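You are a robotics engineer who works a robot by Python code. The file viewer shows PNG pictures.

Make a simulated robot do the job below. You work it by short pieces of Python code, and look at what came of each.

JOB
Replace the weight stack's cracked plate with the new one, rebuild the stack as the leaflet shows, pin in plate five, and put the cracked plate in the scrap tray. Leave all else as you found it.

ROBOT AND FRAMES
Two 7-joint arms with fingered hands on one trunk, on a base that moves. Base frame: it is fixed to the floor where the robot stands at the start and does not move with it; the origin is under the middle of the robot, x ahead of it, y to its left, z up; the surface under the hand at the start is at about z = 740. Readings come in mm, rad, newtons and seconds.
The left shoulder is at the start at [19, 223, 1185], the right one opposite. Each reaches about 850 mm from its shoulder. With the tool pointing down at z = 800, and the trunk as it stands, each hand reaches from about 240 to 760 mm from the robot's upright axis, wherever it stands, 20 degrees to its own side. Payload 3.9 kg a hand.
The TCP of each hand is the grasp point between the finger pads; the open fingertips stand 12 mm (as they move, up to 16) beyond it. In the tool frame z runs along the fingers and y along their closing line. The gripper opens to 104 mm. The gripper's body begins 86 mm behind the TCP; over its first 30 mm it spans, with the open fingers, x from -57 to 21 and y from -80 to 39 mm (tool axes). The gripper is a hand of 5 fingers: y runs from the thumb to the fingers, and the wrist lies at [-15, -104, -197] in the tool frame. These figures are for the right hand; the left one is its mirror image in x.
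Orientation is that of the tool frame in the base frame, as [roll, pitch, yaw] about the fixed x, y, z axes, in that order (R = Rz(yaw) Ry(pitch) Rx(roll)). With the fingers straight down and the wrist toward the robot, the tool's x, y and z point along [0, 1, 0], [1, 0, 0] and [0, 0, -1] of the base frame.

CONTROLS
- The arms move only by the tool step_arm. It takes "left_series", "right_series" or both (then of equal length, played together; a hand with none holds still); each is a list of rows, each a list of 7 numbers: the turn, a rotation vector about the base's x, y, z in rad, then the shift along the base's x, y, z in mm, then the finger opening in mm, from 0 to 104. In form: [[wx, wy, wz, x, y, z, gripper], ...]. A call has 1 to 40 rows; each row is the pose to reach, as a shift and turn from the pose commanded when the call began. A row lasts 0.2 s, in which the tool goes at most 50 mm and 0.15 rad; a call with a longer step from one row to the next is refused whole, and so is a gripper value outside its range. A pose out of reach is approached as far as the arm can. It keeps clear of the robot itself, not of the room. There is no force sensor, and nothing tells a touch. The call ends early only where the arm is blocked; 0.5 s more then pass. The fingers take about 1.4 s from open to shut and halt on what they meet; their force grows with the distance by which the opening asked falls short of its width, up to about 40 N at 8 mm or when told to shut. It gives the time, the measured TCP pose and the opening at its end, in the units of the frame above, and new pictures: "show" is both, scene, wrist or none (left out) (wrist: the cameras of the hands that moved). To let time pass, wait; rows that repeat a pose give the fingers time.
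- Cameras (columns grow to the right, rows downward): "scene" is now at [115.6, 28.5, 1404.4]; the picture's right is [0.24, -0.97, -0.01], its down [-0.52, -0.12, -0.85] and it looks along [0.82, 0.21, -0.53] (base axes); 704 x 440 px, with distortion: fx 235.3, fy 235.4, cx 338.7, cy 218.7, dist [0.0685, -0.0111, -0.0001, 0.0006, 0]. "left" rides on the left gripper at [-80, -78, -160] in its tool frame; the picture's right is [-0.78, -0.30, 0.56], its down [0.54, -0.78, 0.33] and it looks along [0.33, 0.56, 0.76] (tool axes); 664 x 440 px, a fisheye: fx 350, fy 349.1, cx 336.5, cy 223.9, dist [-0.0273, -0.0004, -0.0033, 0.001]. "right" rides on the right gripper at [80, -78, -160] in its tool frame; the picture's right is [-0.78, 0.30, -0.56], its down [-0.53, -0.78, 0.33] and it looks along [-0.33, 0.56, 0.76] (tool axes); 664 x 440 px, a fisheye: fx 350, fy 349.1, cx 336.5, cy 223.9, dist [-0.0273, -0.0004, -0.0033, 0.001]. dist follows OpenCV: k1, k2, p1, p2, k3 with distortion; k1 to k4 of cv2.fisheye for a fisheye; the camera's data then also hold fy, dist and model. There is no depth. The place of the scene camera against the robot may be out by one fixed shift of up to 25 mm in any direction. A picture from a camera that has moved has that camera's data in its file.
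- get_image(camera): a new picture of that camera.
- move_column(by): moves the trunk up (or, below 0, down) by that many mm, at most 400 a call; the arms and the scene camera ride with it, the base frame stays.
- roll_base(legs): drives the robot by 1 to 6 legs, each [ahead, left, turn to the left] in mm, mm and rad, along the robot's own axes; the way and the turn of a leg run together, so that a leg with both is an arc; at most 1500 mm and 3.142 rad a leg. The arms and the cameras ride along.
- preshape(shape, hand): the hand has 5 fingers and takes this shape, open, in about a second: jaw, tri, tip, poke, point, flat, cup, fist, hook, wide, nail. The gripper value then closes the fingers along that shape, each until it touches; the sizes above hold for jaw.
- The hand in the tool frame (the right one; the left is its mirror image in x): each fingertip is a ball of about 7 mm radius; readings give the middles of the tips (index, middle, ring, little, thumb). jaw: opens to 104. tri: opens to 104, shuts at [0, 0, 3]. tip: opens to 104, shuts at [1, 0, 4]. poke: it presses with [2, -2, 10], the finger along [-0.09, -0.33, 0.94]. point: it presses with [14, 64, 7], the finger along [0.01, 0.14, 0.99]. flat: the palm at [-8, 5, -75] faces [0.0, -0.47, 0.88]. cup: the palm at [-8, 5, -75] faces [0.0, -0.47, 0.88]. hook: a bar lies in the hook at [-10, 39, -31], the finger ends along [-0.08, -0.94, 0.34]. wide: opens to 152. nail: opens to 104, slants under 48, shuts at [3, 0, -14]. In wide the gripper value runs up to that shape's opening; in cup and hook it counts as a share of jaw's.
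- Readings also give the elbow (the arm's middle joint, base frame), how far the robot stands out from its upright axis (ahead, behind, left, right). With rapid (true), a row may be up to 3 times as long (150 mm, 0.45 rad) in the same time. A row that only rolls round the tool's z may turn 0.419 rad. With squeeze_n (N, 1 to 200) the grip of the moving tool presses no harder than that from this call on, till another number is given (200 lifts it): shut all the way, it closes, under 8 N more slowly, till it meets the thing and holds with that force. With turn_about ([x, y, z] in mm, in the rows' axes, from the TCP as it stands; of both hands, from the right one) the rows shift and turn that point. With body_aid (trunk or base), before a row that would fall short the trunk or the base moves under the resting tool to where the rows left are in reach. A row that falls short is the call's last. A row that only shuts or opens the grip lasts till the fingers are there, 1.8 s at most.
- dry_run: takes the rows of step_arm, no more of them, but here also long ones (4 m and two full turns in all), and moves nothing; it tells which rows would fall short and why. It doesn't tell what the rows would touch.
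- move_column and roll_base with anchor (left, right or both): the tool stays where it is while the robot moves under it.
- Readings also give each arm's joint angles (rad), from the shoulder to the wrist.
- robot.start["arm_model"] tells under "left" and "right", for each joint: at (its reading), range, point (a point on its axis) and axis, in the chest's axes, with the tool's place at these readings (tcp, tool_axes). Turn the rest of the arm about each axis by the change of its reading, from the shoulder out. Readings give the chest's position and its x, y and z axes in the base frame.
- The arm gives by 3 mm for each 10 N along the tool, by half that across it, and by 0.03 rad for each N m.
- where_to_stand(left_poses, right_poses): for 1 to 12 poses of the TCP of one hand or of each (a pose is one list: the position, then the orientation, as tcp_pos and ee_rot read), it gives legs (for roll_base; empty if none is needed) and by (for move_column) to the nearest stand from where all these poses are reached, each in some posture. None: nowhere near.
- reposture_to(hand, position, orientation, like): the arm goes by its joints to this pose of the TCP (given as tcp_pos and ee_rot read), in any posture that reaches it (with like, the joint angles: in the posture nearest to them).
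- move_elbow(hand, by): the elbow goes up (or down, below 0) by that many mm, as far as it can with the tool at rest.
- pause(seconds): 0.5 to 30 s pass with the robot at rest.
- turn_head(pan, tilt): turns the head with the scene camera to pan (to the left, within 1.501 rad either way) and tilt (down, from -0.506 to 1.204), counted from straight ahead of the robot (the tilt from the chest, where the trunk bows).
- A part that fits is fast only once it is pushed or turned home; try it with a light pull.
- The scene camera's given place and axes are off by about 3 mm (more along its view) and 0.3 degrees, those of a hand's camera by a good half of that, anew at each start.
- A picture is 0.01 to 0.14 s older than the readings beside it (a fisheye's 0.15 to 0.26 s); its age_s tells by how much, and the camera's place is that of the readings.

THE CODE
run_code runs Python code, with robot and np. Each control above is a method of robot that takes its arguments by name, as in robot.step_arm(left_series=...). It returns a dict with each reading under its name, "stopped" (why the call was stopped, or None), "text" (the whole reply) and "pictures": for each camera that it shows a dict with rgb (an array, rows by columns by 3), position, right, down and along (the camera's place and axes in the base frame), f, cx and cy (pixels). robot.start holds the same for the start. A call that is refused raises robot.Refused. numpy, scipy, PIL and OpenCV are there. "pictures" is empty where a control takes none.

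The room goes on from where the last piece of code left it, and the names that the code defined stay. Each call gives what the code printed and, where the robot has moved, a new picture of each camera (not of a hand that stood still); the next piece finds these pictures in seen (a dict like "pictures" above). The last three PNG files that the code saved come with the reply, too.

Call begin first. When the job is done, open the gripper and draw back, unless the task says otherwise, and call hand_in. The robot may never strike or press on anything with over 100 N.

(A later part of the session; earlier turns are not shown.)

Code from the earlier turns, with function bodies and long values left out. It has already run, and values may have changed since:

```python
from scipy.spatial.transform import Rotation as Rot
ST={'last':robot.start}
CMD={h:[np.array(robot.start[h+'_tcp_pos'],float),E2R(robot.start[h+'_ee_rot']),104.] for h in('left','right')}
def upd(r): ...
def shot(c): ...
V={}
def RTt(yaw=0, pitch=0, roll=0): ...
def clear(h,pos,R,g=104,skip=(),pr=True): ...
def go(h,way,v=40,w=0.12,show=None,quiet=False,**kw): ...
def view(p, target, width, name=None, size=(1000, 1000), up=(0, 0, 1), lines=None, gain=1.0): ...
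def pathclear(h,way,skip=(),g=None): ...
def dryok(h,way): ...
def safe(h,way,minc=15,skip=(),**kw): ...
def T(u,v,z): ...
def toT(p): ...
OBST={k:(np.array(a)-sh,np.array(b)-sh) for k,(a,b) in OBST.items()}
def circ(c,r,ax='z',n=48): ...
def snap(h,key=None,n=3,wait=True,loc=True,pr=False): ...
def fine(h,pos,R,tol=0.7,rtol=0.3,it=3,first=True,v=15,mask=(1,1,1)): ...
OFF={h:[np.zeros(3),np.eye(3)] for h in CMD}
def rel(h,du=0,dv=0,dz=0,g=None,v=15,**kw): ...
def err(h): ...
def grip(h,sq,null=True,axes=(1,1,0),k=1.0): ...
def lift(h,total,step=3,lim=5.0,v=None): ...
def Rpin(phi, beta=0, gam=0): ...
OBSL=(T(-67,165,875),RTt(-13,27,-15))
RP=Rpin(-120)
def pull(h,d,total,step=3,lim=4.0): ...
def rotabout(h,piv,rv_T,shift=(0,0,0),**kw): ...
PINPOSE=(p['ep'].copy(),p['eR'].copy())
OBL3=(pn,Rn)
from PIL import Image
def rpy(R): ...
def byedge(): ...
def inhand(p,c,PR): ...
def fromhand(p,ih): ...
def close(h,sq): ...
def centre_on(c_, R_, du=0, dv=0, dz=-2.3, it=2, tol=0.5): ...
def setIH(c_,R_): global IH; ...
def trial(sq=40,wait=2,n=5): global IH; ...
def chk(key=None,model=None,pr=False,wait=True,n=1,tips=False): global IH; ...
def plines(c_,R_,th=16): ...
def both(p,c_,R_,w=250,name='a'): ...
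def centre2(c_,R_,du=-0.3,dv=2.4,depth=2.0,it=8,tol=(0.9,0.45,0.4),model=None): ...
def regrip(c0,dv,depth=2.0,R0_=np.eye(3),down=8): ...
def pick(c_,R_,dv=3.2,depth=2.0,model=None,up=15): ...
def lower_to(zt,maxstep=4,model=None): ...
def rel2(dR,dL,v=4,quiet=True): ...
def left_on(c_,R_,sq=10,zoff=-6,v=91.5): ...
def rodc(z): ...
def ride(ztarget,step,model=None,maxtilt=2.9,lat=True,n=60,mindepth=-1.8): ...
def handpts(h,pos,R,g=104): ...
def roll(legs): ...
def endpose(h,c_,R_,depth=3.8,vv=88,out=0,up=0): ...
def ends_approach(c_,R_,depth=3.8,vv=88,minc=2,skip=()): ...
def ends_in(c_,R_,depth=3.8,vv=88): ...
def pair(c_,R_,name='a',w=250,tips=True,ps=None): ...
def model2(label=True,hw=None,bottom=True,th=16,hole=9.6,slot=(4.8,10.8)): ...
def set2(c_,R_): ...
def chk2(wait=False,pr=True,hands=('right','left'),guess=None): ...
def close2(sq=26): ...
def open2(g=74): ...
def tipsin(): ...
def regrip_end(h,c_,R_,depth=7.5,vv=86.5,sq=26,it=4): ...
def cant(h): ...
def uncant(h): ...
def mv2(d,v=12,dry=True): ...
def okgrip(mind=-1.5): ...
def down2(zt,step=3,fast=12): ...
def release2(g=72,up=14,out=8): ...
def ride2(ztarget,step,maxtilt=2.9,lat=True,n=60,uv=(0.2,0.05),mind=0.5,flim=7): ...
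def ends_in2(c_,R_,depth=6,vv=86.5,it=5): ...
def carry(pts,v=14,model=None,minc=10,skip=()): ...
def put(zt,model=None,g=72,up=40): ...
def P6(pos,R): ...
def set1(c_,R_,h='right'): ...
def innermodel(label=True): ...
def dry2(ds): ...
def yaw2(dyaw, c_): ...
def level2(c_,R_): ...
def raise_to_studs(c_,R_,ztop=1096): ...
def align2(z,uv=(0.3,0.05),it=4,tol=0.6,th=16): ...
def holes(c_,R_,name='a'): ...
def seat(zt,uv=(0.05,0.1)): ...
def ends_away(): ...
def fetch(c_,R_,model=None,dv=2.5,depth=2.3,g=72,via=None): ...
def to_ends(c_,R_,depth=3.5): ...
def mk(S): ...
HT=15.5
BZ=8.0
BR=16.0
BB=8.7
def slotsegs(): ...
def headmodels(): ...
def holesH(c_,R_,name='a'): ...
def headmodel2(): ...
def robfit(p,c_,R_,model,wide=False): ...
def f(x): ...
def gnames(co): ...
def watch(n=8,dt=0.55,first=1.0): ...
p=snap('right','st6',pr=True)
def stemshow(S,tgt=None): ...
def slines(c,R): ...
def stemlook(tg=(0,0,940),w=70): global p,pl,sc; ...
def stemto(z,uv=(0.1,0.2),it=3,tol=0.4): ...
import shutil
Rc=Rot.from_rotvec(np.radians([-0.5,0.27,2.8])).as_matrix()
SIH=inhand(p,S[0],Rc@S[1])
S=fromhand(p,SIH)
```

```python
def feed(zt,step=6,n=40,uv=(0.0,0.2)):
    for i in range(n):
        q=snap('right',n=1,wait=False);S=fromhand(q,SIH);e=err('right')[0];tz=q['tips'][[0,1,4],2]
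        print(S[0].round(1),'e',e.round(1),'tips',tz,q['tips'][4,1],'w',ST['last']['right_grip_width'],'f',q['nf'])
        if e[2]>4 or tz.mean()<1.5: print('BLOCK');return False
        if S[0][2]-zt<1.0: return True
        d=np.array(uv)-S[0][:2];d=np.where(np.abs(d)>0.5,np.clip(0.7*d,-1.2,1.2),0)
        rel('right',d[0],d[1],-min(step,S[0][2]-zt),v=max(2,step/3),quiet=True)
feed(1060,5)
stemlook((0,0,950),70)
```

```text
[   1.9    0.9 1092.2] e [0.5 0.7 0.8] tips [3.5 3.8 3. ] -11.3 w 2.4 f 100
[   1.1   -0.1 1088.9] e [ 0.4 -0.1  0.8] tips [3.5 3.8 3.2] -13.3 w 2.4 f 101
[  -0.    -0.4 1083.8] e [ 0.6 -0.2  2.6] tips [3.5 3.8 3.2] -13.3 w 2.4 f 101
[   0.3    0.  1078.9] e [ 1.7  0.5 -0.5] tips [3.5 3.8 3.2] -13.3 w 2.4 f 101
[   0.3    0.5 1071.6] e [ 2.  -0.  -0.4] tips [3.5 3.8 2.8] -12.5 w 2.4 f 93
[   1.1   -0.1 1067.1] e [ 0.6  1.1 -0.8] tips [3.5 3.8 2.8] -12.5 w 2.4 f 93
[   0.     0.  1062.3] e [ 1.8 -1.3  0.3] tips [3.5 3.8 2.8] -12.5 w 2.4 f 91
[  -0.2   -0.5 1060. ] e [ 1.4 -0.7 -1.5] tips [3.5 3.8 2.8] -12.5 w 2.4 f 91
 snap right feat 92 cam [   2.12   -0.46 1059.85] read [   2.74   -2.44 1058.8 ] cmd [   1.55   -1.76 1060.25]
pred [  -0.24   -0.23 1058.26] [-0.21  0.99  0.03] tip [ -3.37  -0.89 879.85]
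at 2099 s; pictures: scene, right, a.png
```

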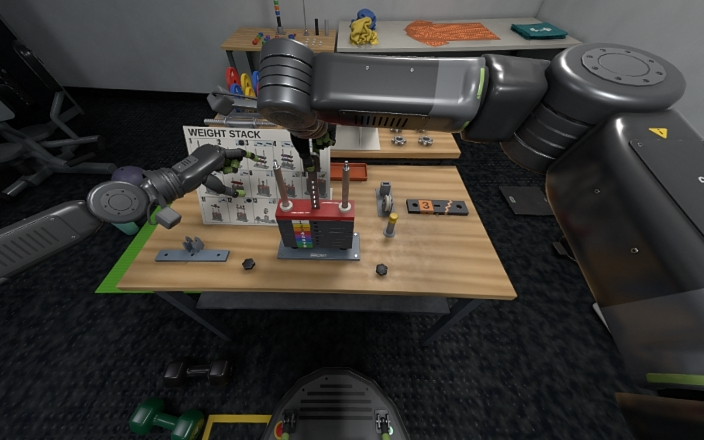

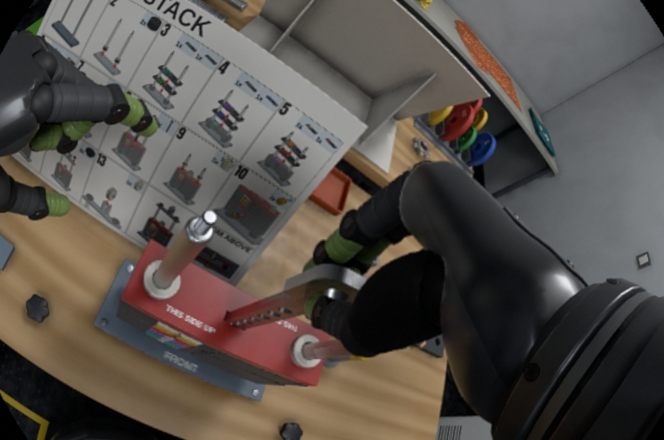

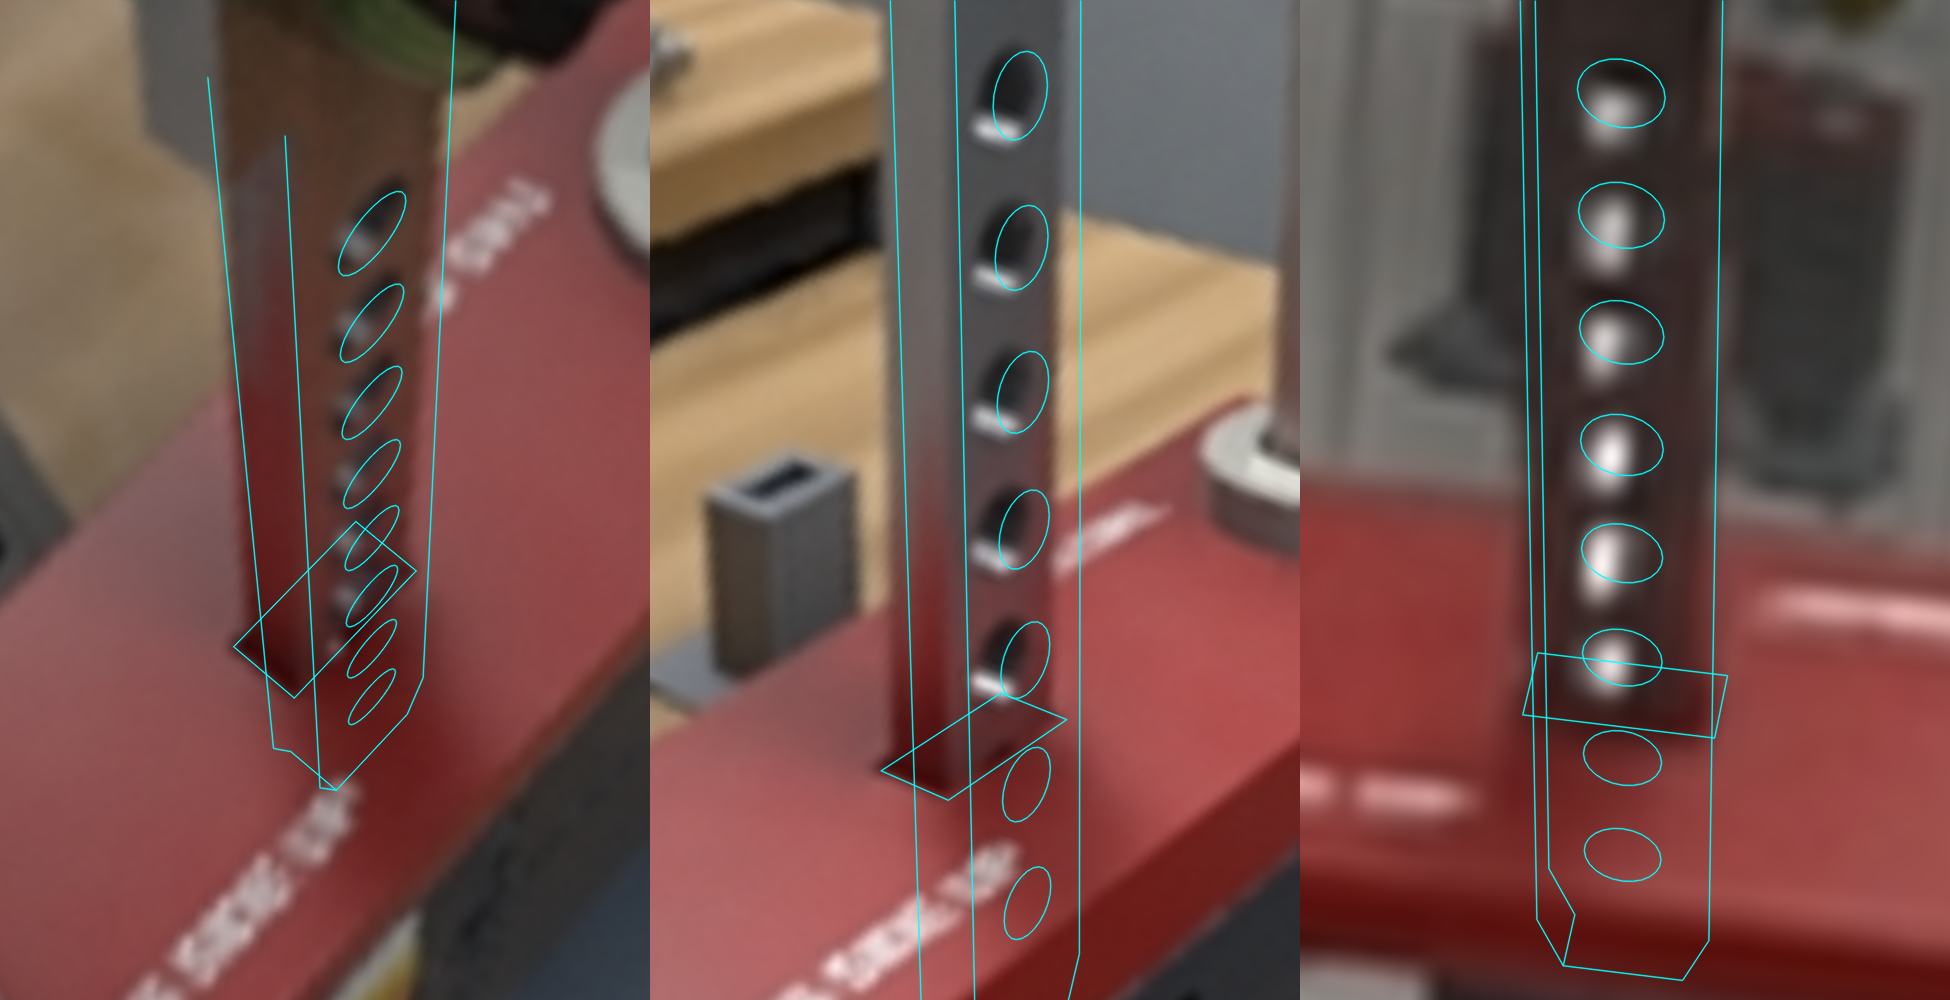

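```python
for z in (1020,980,938): clear('right',T(2,0,z),CMD['right'][1],g=30,skip=('plates',))
feed(950,7)
stemlook((0,0,935),70)
```

```text
clear {'rodL': (54, 0), 'rodR': (19, 3)}
clear {'rodL': (42, 11), 'rodR': (18, 3)}
clear {'rodL': (39, 11), 'rodR': (18, 3)}
[  -0.2   -0.2 1058.2] e [ 1.2 -0.7 -1.5] tips [3.5 3.8 2.8] -12.5 w 2.4 f 92
[  -0.9   -1.1 1053.4] e [ 0.7 -1.1 -0.7] tips [3.5 3.8 2.8] -12.5 w 2.4 f 90
[   0.4    1.1 1047.2] e [ 1.6 -0.1  1.2] tips [3.5 3.8 2.8] -12.5 w 2.4 f 89
[   0.4    0.7 1039.6] e [ 1.7 -0.1  0.6] tips [3.5 3.8 2.8] -12.5 w 2.4 f 88
[  -0.2    0.8 1033.2] e [ 0.5 -0.2 -0.5] tips [3.5 3.8 2.8] -12.5 w 2.4 f 84
[  -0.3   -0.9 1024.2] e [ 1.3  0.  -0.4] tips [3.5 3.8 2.8] -12.5 w 2.4 f 84
[  -0.2    0.1 1017. ] e [-0.1  0.1 -0.3] tips [3.5 3.8 2.8] -12.5 w 2.4 f 81
[  -0.5    0.7 1011. ] e [ 1.6  0.5 -1.6] tips [3.5 3.8 2.8] -12.5 w 2.4 f 81
[   0.    -0.7 1004.1] e [ 0.1 -1.6 -0.6] tips [3.5 3.8 2.8] -12.5 w 2.4 f 81
[ -0.1   0.3 997.1] e [ 1.  -0.6 -1. ] tips [3.5 3.8 2.8] -12.5 w 2.4 f 81
[ -0.5   0.2 990.5] e [ 0.1 -0.2  0. ] tips [3.5 3.8 2.8] -12.5 w 2.4 f 80
[  1.3   1.5 983.2] e [ 1.9  0.4 -0.5] tips [3.5 3.8 2.8] -12.5 w 2.4 f 81
[  0.5   0.1 975.6] e [ 1.8  0.1 -0.6] tips [3.5 3.8 2.8] -12.5 w 2.4 f 84
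[ -0.4  -0.2 968.2] e [ 1.1  0.5 -0.5] tips [3.5 3.8 2.8] -12.5 w 2.4 f 84
[ -0.2  -0.1 962.3] e [2.6 0.6 0.3] tips [3.5 3.8 2.8] -12.5 w 2.4 f 81
[ -0.7  -0.6 955.1] e [ 0.8 -1.  -0.3] tips [3.5 3.9 2.8] -12.5 w 2.4 f 81
[  0.5  -0.3 948.9] e [ 1.3  0.5 -0.5] tips [3.5 3.9 2.8] -12.5 w 2.2 f 76
 snap right feat 76 cam [  3.05  -0.3  950.25] read [  2.96  -0.68 949.6 ] cmd [  1.77  -1.26 950.11]
pred [  0.69  -0.07 948.66] [-0.19  1.05  0.01] tip [ -2.63  -0.67 770.26]
at 2116 s; pictures: scene, right, a.png
```

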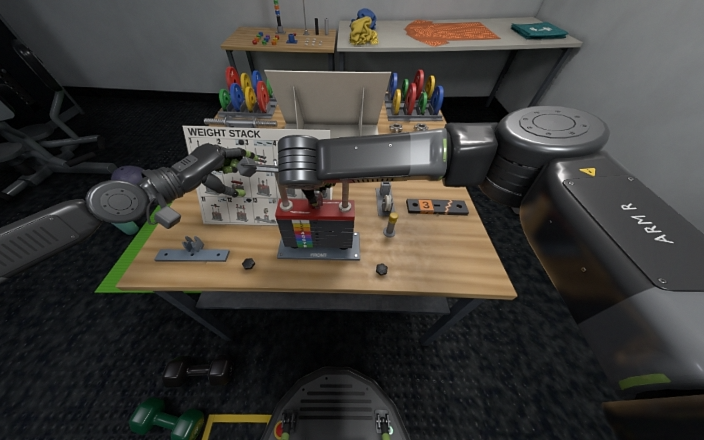

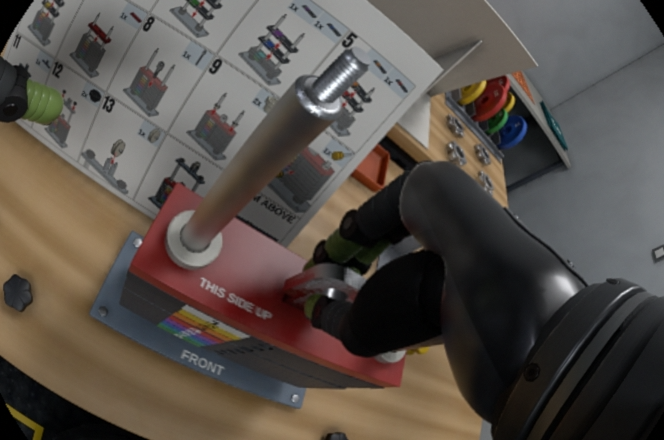

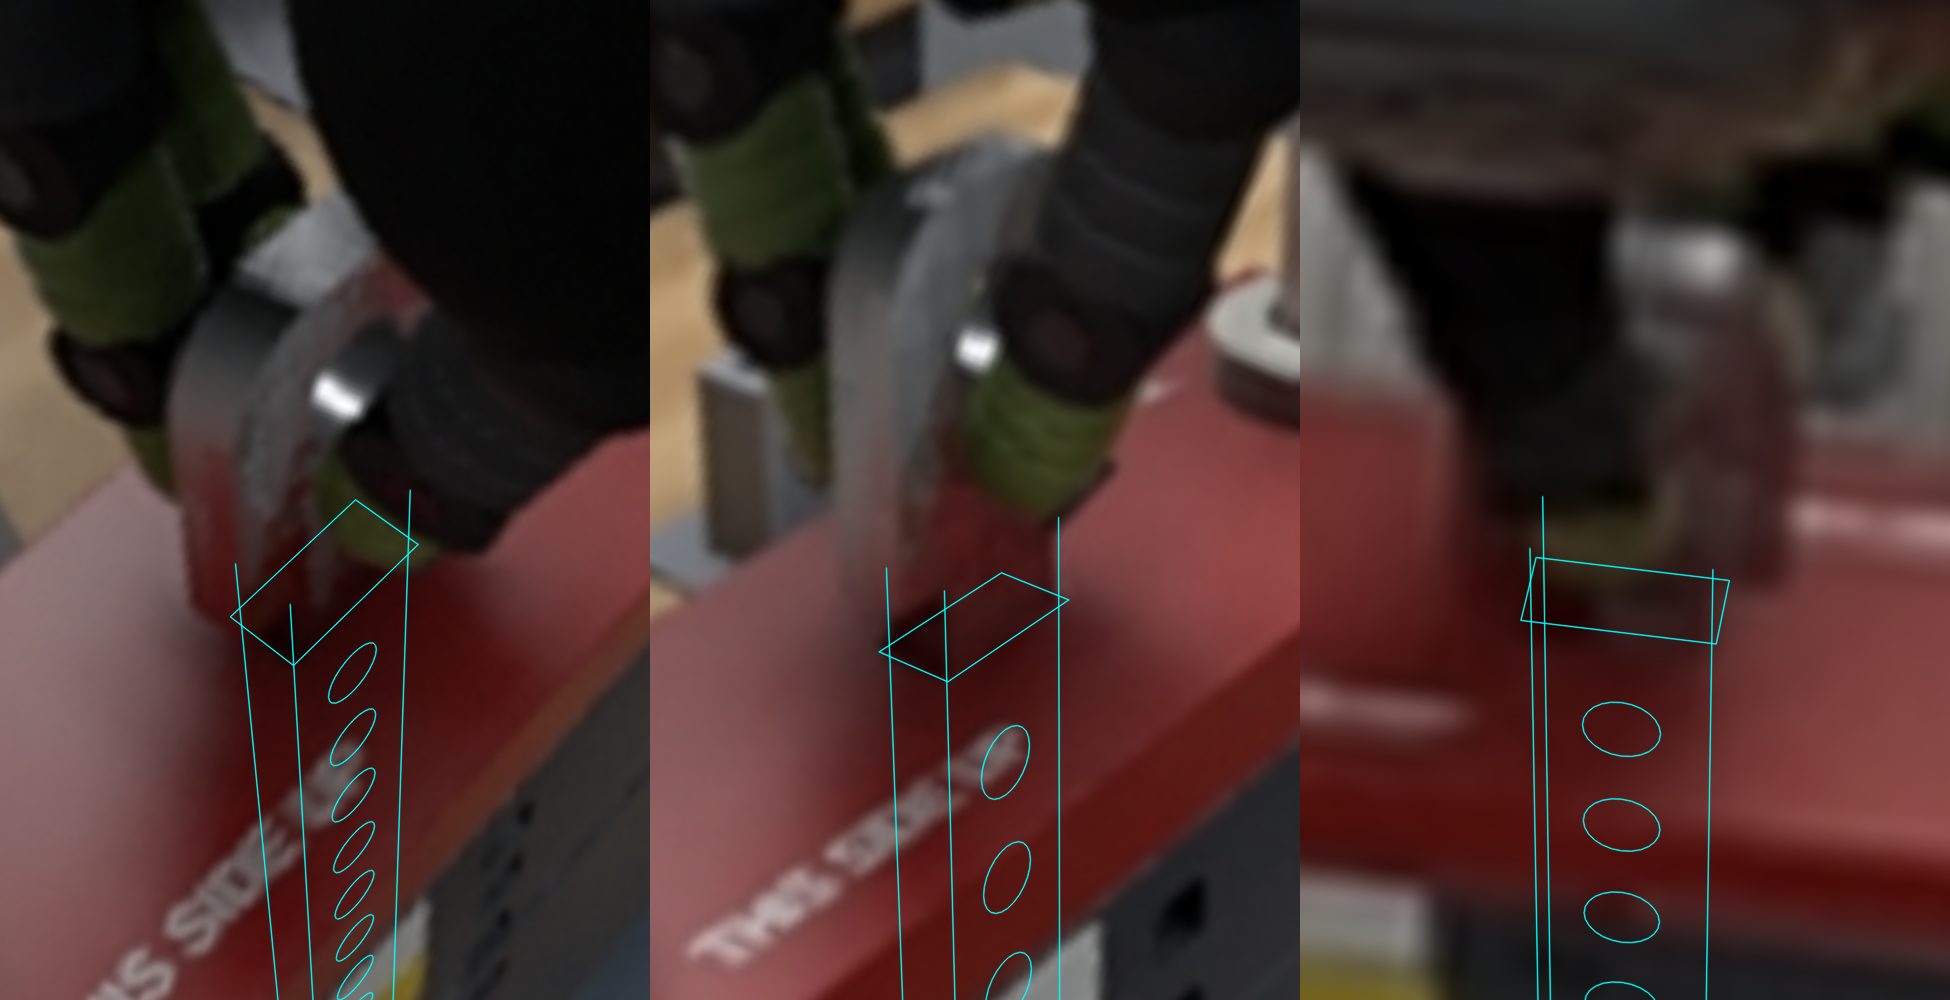

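```python
feed(935.5,3,n=8)
stemlook((0,0,935),70)
```

```text
[  0.7  -0.1 948.7] e [ 1.2  0.6 -0.5] tips [3.5 3.9 2.8] -12.5 w 2.2 f 76
[ -0.    0.1 946.5] e [ 1.8 -0.7 -0.3] tips [3.5 4.9 2.8] -12.5 w 2.2 f 74
[ -0.9  -0.  942.4] e [-0.1 -0.3  0.6] tips [3.5 4.9 2.8] -12.5 w 2.2 f 73
[ -0.5   0.9 942.1] e [0.3 1.6 1.5] tips [3.5 4.9 2.8] -12.5 w 2.2 f 72
[ -0.4   0.2 939.8] e [0.6 0.5 1.4] tips [3.5 3.9 2.8] -12.5 w 2.2 f 71
[ -0.5   0.3 938.1] e [0.8 1.3 2.7] tips [3.5 3.9 2.8] -12.5 w 2.3 f 69
[ -0.3   0.4 937.2] e [1. 1. 5.] tips [3.4 3.3 2.8] -12.5 w 2.6 f 72
BLOCK
 snap right feat 72 cam [  2.15   0.04 938.86] read [  2.86  -0.7  937.5 ] cmd [  1.94  -1.74 932.48]
pred [ -0.21   0.28 937.25] [0.08 0.62 0.02] tip [ -2.19   0.52 758.83]
at 2121 s; pictures: scene, right, a.png
```

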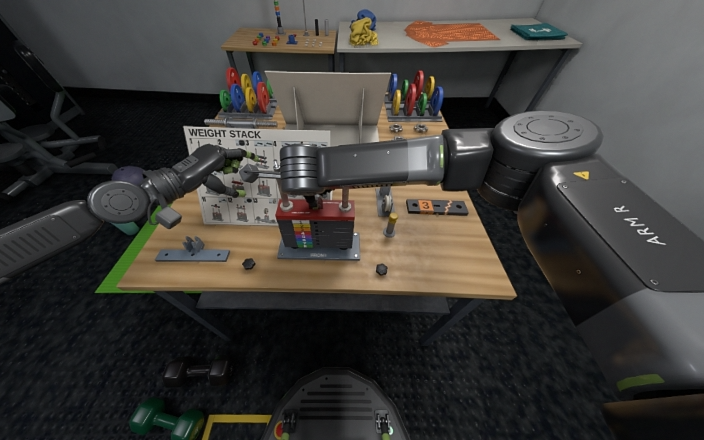

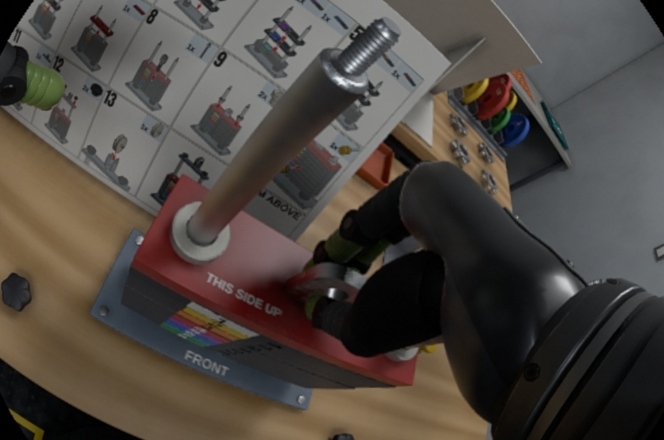

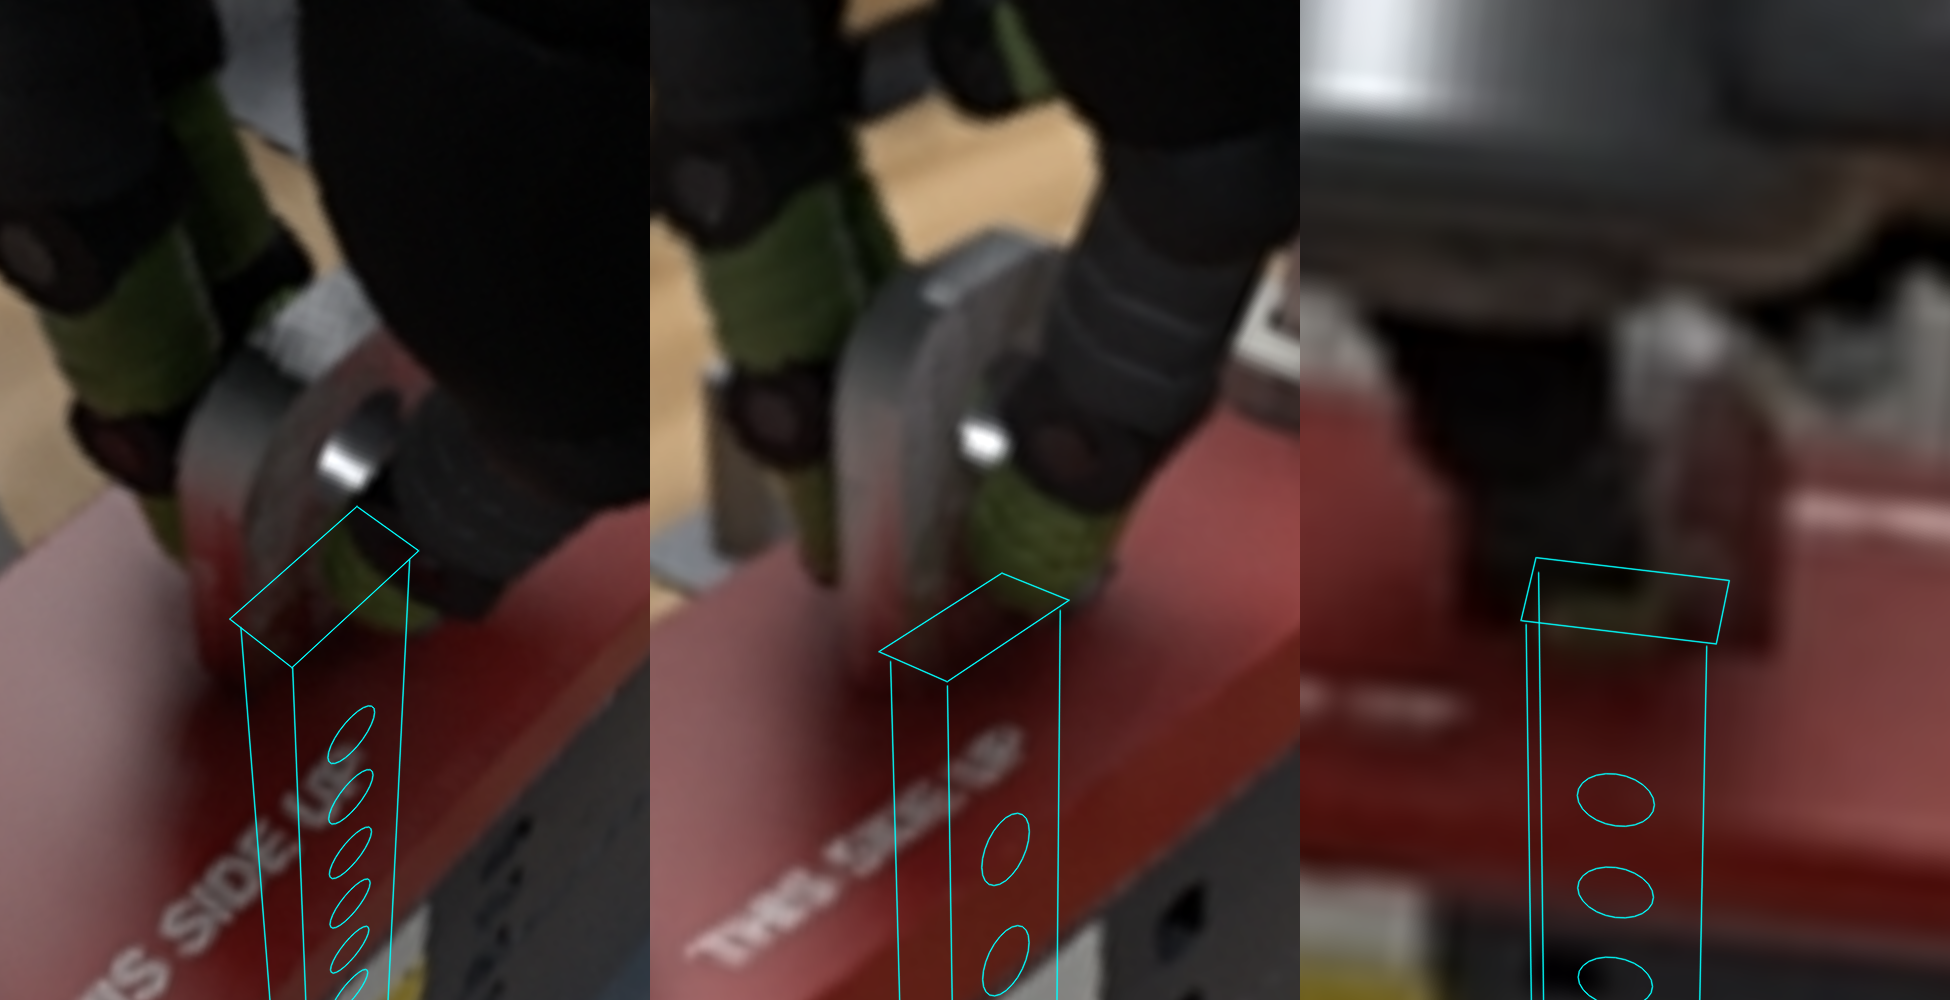

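```python
rel('right',dz=3.5,v=2,quiet=True)
go('right',[(None,None,36)],quiet=True);upd(robot.pause(seconds=0.6))
rel('right',dz=45,v=10,quiet=True)
OBST['stem']=(np.array([-5.,-19,919]),np.array([5.,19,957]))
safe('right',[(T(-30,0,1010),RTt(0),40),(T(-100,0,1030),RTt(0),40)],v=15,skip=('stem',),minc=12)
p=snap('right','stem_in',pr=True);pl=snap('left','stem_inl',pr=True)
bl=[circ((0.2,s,z),15) for s in (75,-75) for z in (919.2,926.5)]
a=view(pl,T(0,30,930),210,size=(1000,700),lines=bl)['out'];b=view(p,T(0,0,925),230,size=(950,700),lines=bl)['out']
Image.fromarray(np.hstack([a,b])).save('a.png')
print(BR,HT,BZ,BB)
```

```text
min clear 12 at [ -30.   -0. 1010.]
clear {'rodL': (46, 9), 'rodR': (12, 8)}
every row is in reach
right t 2127.4 T [ -99.1    -1.27 1030.7 ] err [ 0.9  -1.27  0.7 ] rot [ 0.29  0.03 -0.38] g 40.0 q [ 1.7   0.18 -1.57  1.94  1.04 -1.69  1.76]
 snap right feat 71 cam [ -99.32    0.97 1030.31] read [ -99.01   -1.26 1030.6 ] cmd [-100.    0. 1030.]
 snap left feat 54 cam [  18.84  154.16 1007.34] read [  18.32  154.07 1006.3 ] cmd [  17.89  151.68 1008.43]
16.0 15.5 8.0 8.7
at 2128 s; pictures: scene, right, a.png
```

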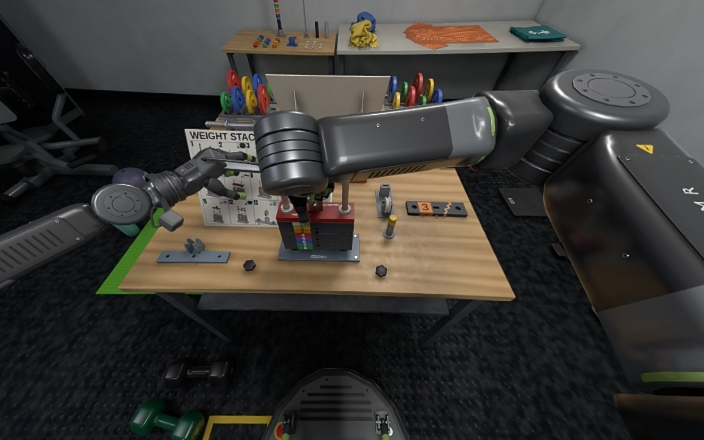

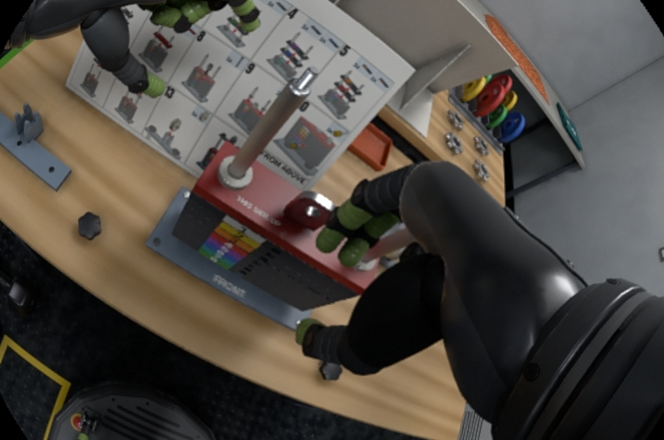

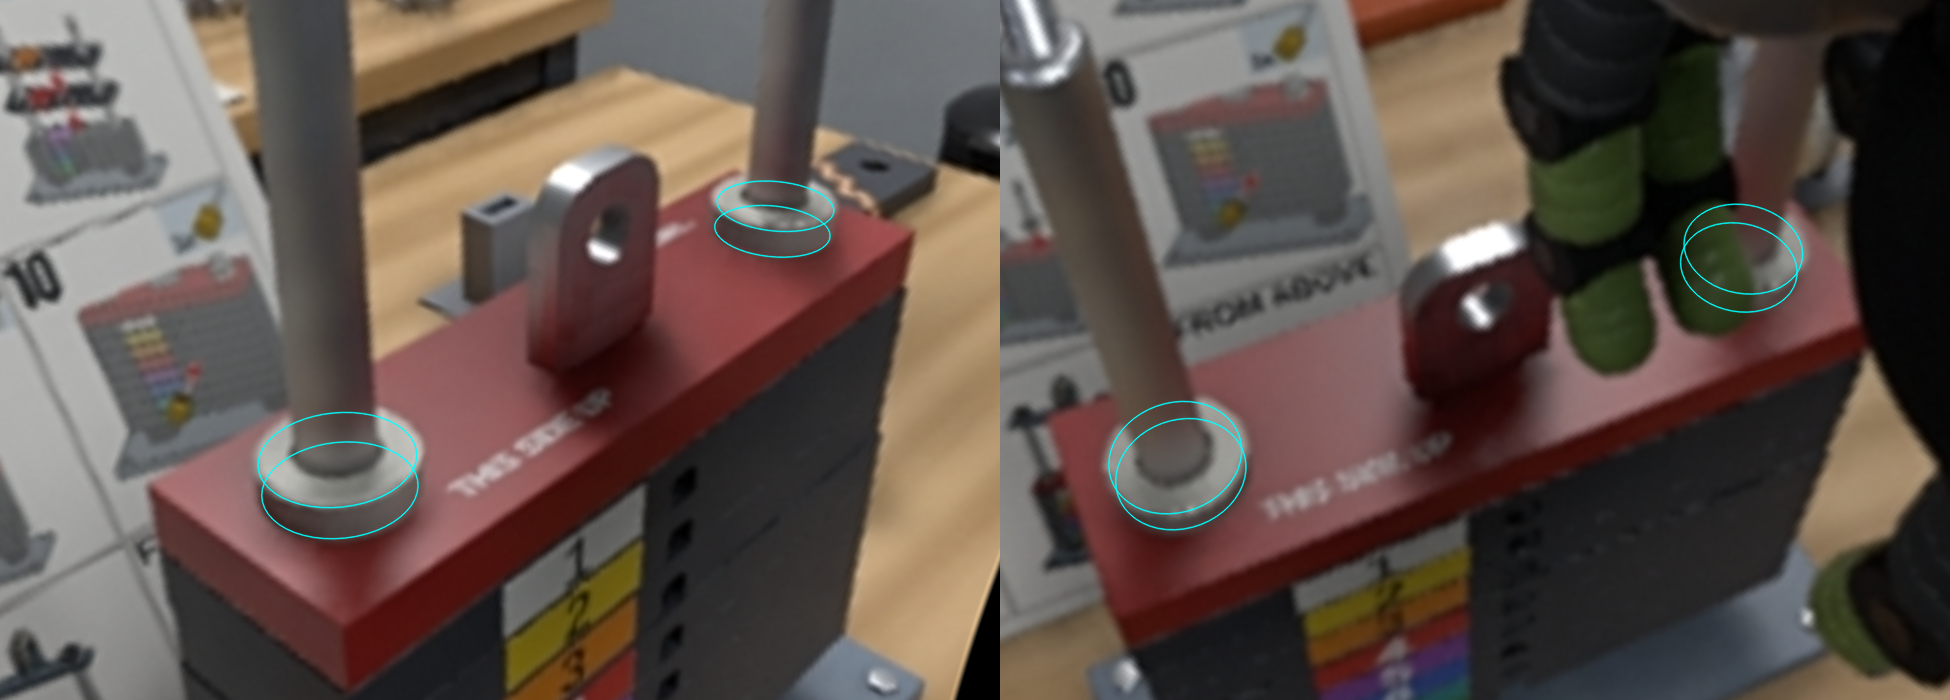

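```python
for k in ['l1','l2','r0','l3','r3','l4','l5','r4','r5','l0','rs','r6','r7','t','t2','knobs','bar_grip0','pin_post','head_grip']:
    q=V[k];print(k,q.get('hand'),toT(q['position']).round(0),q.get('nf'),end=' | ')
print(toT(pl['position']))
bl=[circ((0.2,s,z),16) for s in (75,-75) for z in (919.2,927.2)]
ks=['l3','l4','l5','stem_inl']
rows_=[np.hstack([view(V[k],T(0,s,925),60,size=(480,360),lines=bl)['out'] for k in ks]) for s in (75,-75)]
Image.fromarray(np.vstack(rows_)).save('a.png')
```

```text
l1 left [-212.  254. 1132.] None | l2 left [-96. 240. 985.] None | r0 right [-146. -376. 1245.] None | l3 left [-217.  138.  994.] None | r3 right [-193. -161.  992.] None | l4 left [-156.  182. 1170.] None | l5 left [-131.  155. 1203.] None | r4 right [-136. -179. 1182.] None | r5 right [-126. -157. 1209.] None | l0 left [-301.  -46. 1409.] None | rs right [-177. -271. 1472.] None | r6 right [  53. -257. 1014.] None | r7 right [  60. -320. 1034.] None | t right [ -53.  -76. 1328.] None | t2 left [-131.  155. 1203.] None | knobs right [ -78.    4. 1261.] 107 | bar_grip0 left [ -65.  -80. 1221.] 15 | pin_post right [ -58. -257. 1027.] 21 | head_grip right [ -78.   84. 1076.] 54 | [-158.57  198.85 1075.96]
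at 2128 s; pictures: a.png
```

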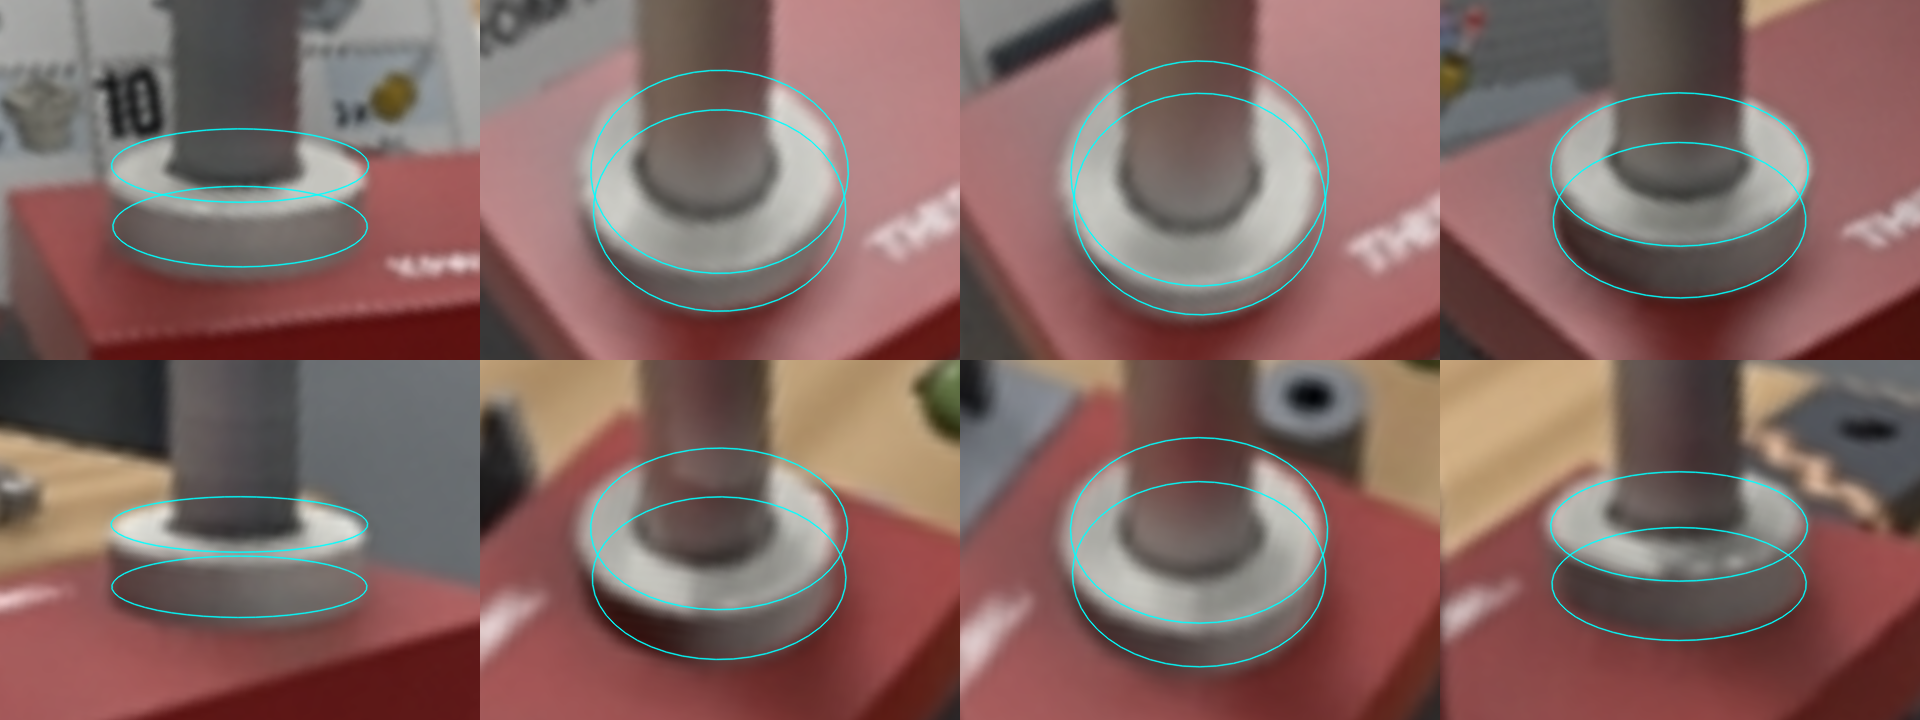

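```python
R60=RTt(60);print(RP is not None,np.abs(RP-Rpin(-120)).max())
way=[(T(-100,-190,1000),RTt(30)),(T(59.8,-225.9,900),R60),(T(59.8,-225.9,815.5),R60),(T(59.8,-225.9,885),R60),(T(-60,-200,885),R60),(T(-105,-135,865),R60),(T(-125,-60,850),RP),(T(-124,0,828),RP),(T(-50,0,828),RP)]
print(dryok('right',way))
pathclear('right',[(a_,b_,30) for a_,b_ in way[:-1]],skip=('post',))
print(dryok('left',[(T(-40,175,990),OBL3[1]),(OBSL[0],OBSL[1])]))
q=V['pin_post'];print(toT(q['ep']))
Image.fromarray(np.hstack([q['rgb'],view(q,T(60,-225.5,810),60,size=(440,440))['out']])).save('a.png')
```

```text
True 0.0
every row is in reach
True
min clear 19 at [-105.87 -131.74  864.35]
clear {'plates': (19, 8), 'rodR': (44, 10)}
every row is in reach
True
[  60.34 -224.84  874.76]
at 2128 s; pictures: scene, a.png
```

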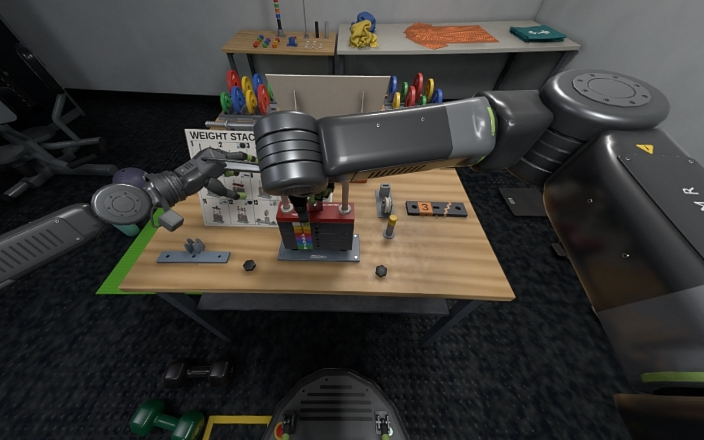

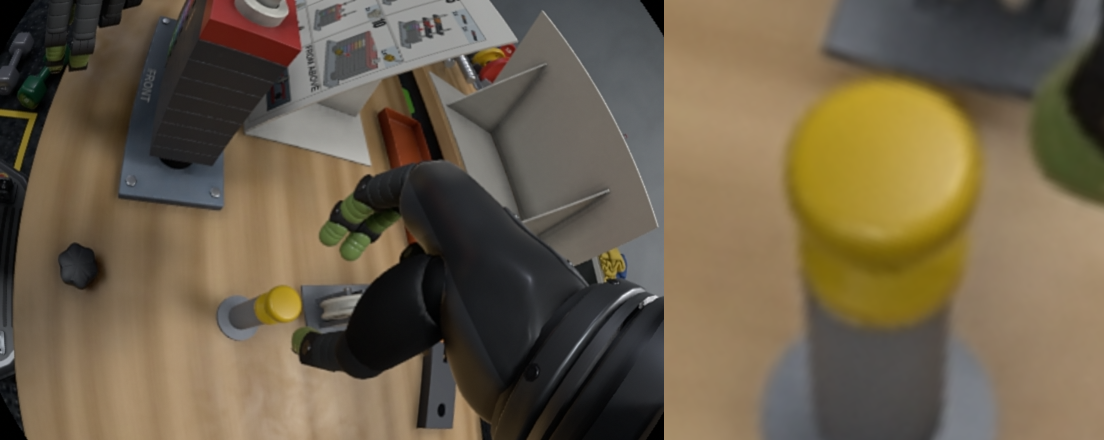

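```python
OFF['right']=[np.zeros(3),np.eye(3)]
safe('right',[(T(-130,-60,1030),RTt(0),50),(T(-120,-200,1000),RTt(30),50),(T(59.8,-225.9,900),R60,50)],v=35)
safe('left',[(T(-50,185,990),OBL3[1],72),(OBSL[0],OBSL[1],72)],v=25)
fine('right',T(59.8,-225.7,872),R60,v=10)
p=snap('right','pin1',pr=True);pl=snap('left','pin1l',pr=True)
L_=[circ((59.8,-225.5,z),r) for z,r in ((799,11),(826,11))]
Image.fromarray(np.hstack([view(q_,T(60,-225.5,810),60,size=(600,600),lines=L_)['out'] for q_ in (V['pin_post'],p)]+[view(pl,T(0,0,850),200,size=(700,600))['out']])).save('a.png')
```

```text
min clear 48 at [-106.  -12. 1030.]
clear {'rodR': (48, 8)}
every row is in reach
right t 2131.6 T [  57.75 -226.38  898.6 ] err [-2.05 -0.48 -1.4 ] rot [ 0.12  0.13 -0.28] g 48.5 q [ 1.38  0.74 -1.55  1.36  1.77 -0.83 -0.55]
min clear 52 at [-67. 165. 875.]
clear {'plates': (52, 0)}
every row is in reach
left t 2134.7 T [-68.61 167.42 875.1 ] err [-1.61  2.42  0.1 ] rot [-0.23 -0.19  0.08] g 74.7 q [ 0.79  1.26 -1.42  2.12  2.8   0.53 -1.26]
 fine right feat 18 err [-0.2  -1.02  0.26] rot [ 0.07  0.32 -0.19]
 fine right feat 18 err [ 1.16  1.9  -0.92] rot [ 0.1   0.28 -0.1 ]
 fine right feat 15 err [-0.56  1.21 -0.52] rot [ 0.06 -0.15  0.3 ]
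 fine right feat 17 err [ 0.35 -1.49  0.48] rot [ 0.04 -0.07 -0.21]
 snap right feat 17 cam [  59.98 -226.92  872.91] read [  60.49 -227.65  872.  ] cmd [  59.46 -227.48  873.01]
 snap left feat 79 cam [-66.21 166.64 874.64] read [-68.72 166.9  875.3 ] cmd [-67. 165. 875.]
at 2141 s; pictures: scene, right, left, a.png
```

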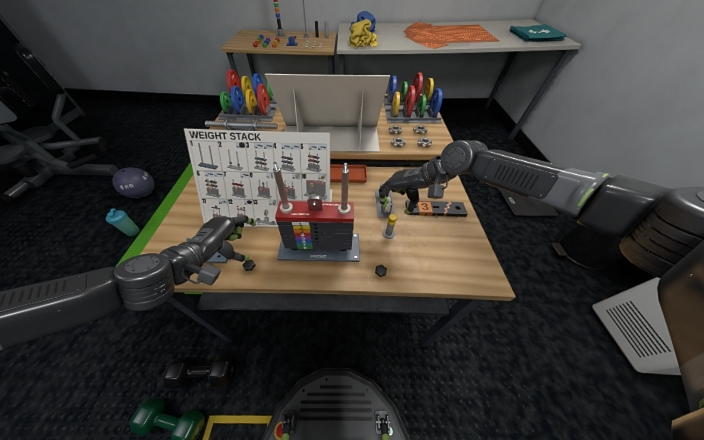

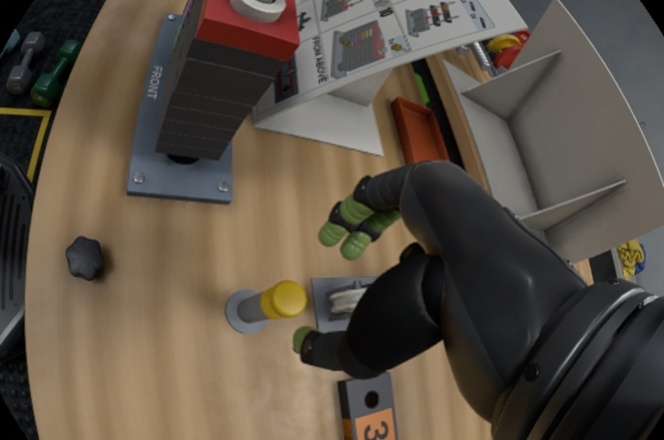

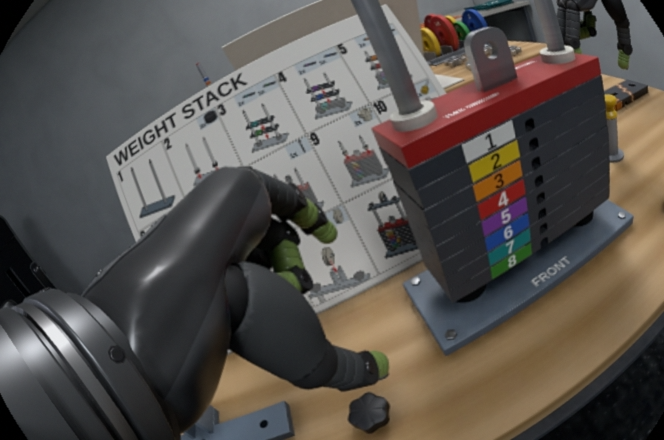

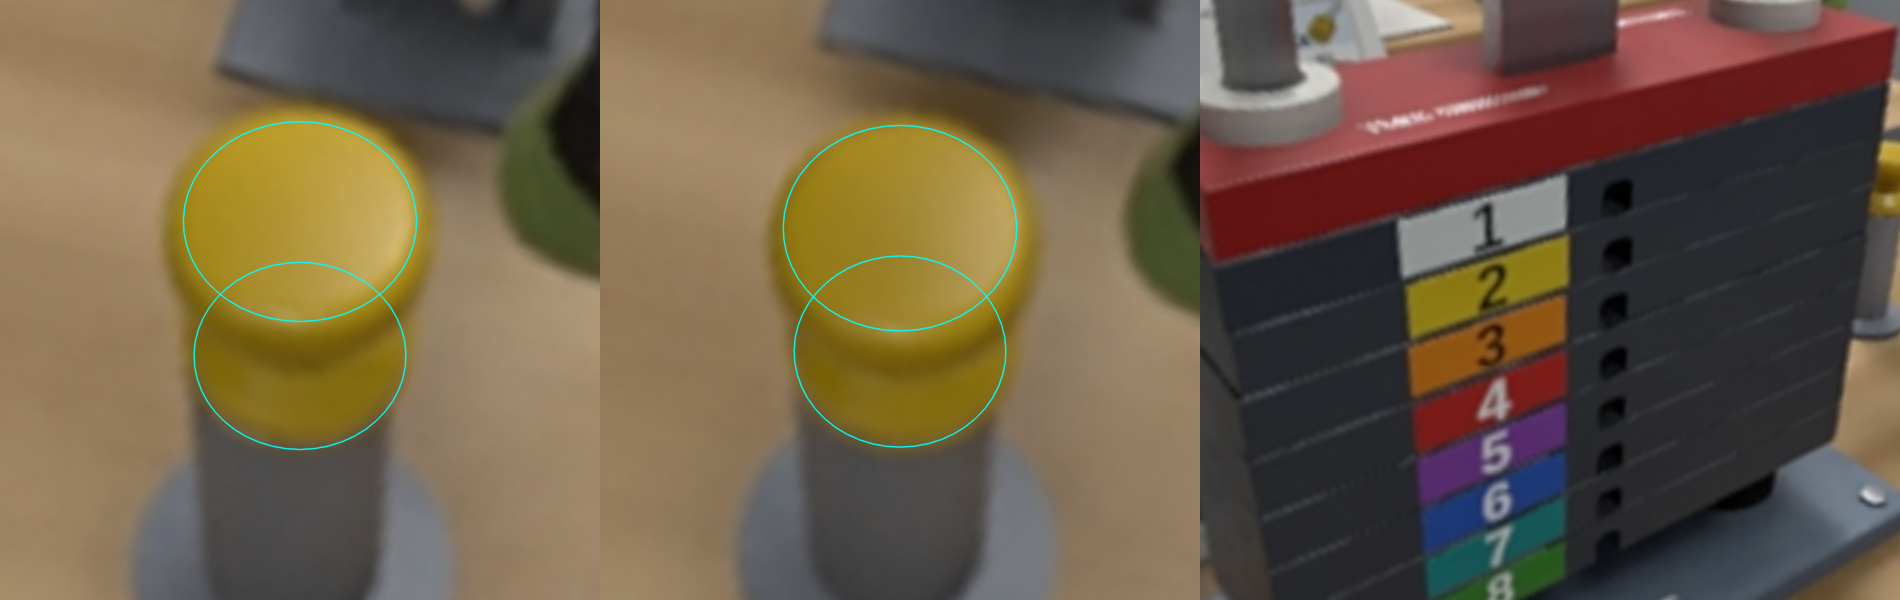

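```python
go('right',[(T(59.8,-225.7,845)+OFF['right'][0],OFF['right'][1]@PINPOSE[1],46)],v=10,w=0.04,quiet=True)
fine('right',T(59.8,-225.7,815.4),PINPOSE[1],v=8,it=3,tol=0.7)
grip('right',12)
p=snap('right','pin2',pr=True)
ok=lift('right',16,step=4,lim=3.5) and lift('right',54,step=9,lim=4)
p=snap('right','pin3',pr=True);print(p['tips'],ST['last']['right_grip_width'])
sc=shot('scene')
Image.fromarray(np.hstack([view(V['pin2'],V['pin2']['ep']-[0,0,20],80,size=(600,700))['out'],view(p,p['ep']-[0,0,20],80,size=(600,700))['out'],view(sc,p['ep']-[0,0,40],130,size=(600,700))['out']])).save('a.png')
```

```text
fine right feat 0 err [-0.1  -1.05  1.89] rot [-0.17 -0.23 -0.18]
 fine right feat 0 err [ 0.34 -0.19  0.54] rot [-0.16 -0.18 -0.12]
grip 12.4 defl [-0.07 -0.21  0.  ] [ 0.02 -0.08  0.  ] [[8.7, 11.2, 3.5], [-9.5, 11.5, 3.4], [-25.3, -5.2, -64.5], [-36.0, -6.9, -69.1], [0.0, -13.9, 2.4]]
 snap right feat 0 cam [  59.92 -226.07  816.72] read [  60.28 -225.76  814.8 ] cmd [  59.55 -226.58  814.8 ]
[[-0.4, 1.0, 0.3], [0.9, 0.1, -1.2], [1.3, 1.4, -1.6], [1.4, -0.7, -2.1]]
[[0.4, -2.4, -0.8], [0.9, -1.1, -0.1], [-0.4, -0.8, -0.1], [-0.4, 1.2, 0.5], [-0.8, -0.9, 0.4], [0.8, -0.8, -0.3]]
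 snap right feat 22 cam [  60.92 -225.88  884.9 ] read [  61.29 -226.3   884.4 ] cmd [  59.55 -226.58  884.8 ]
[[  7.9  10.    3.4]
 [ -9.2   9.3   2.9]
 [-24.5  -4.8 -64.9]
 [-37.1  -5.3 -69.8]
 [  0.5 -15.    2.2]] 10.2
at 2159 s; pictures: scene, right, a.png
```

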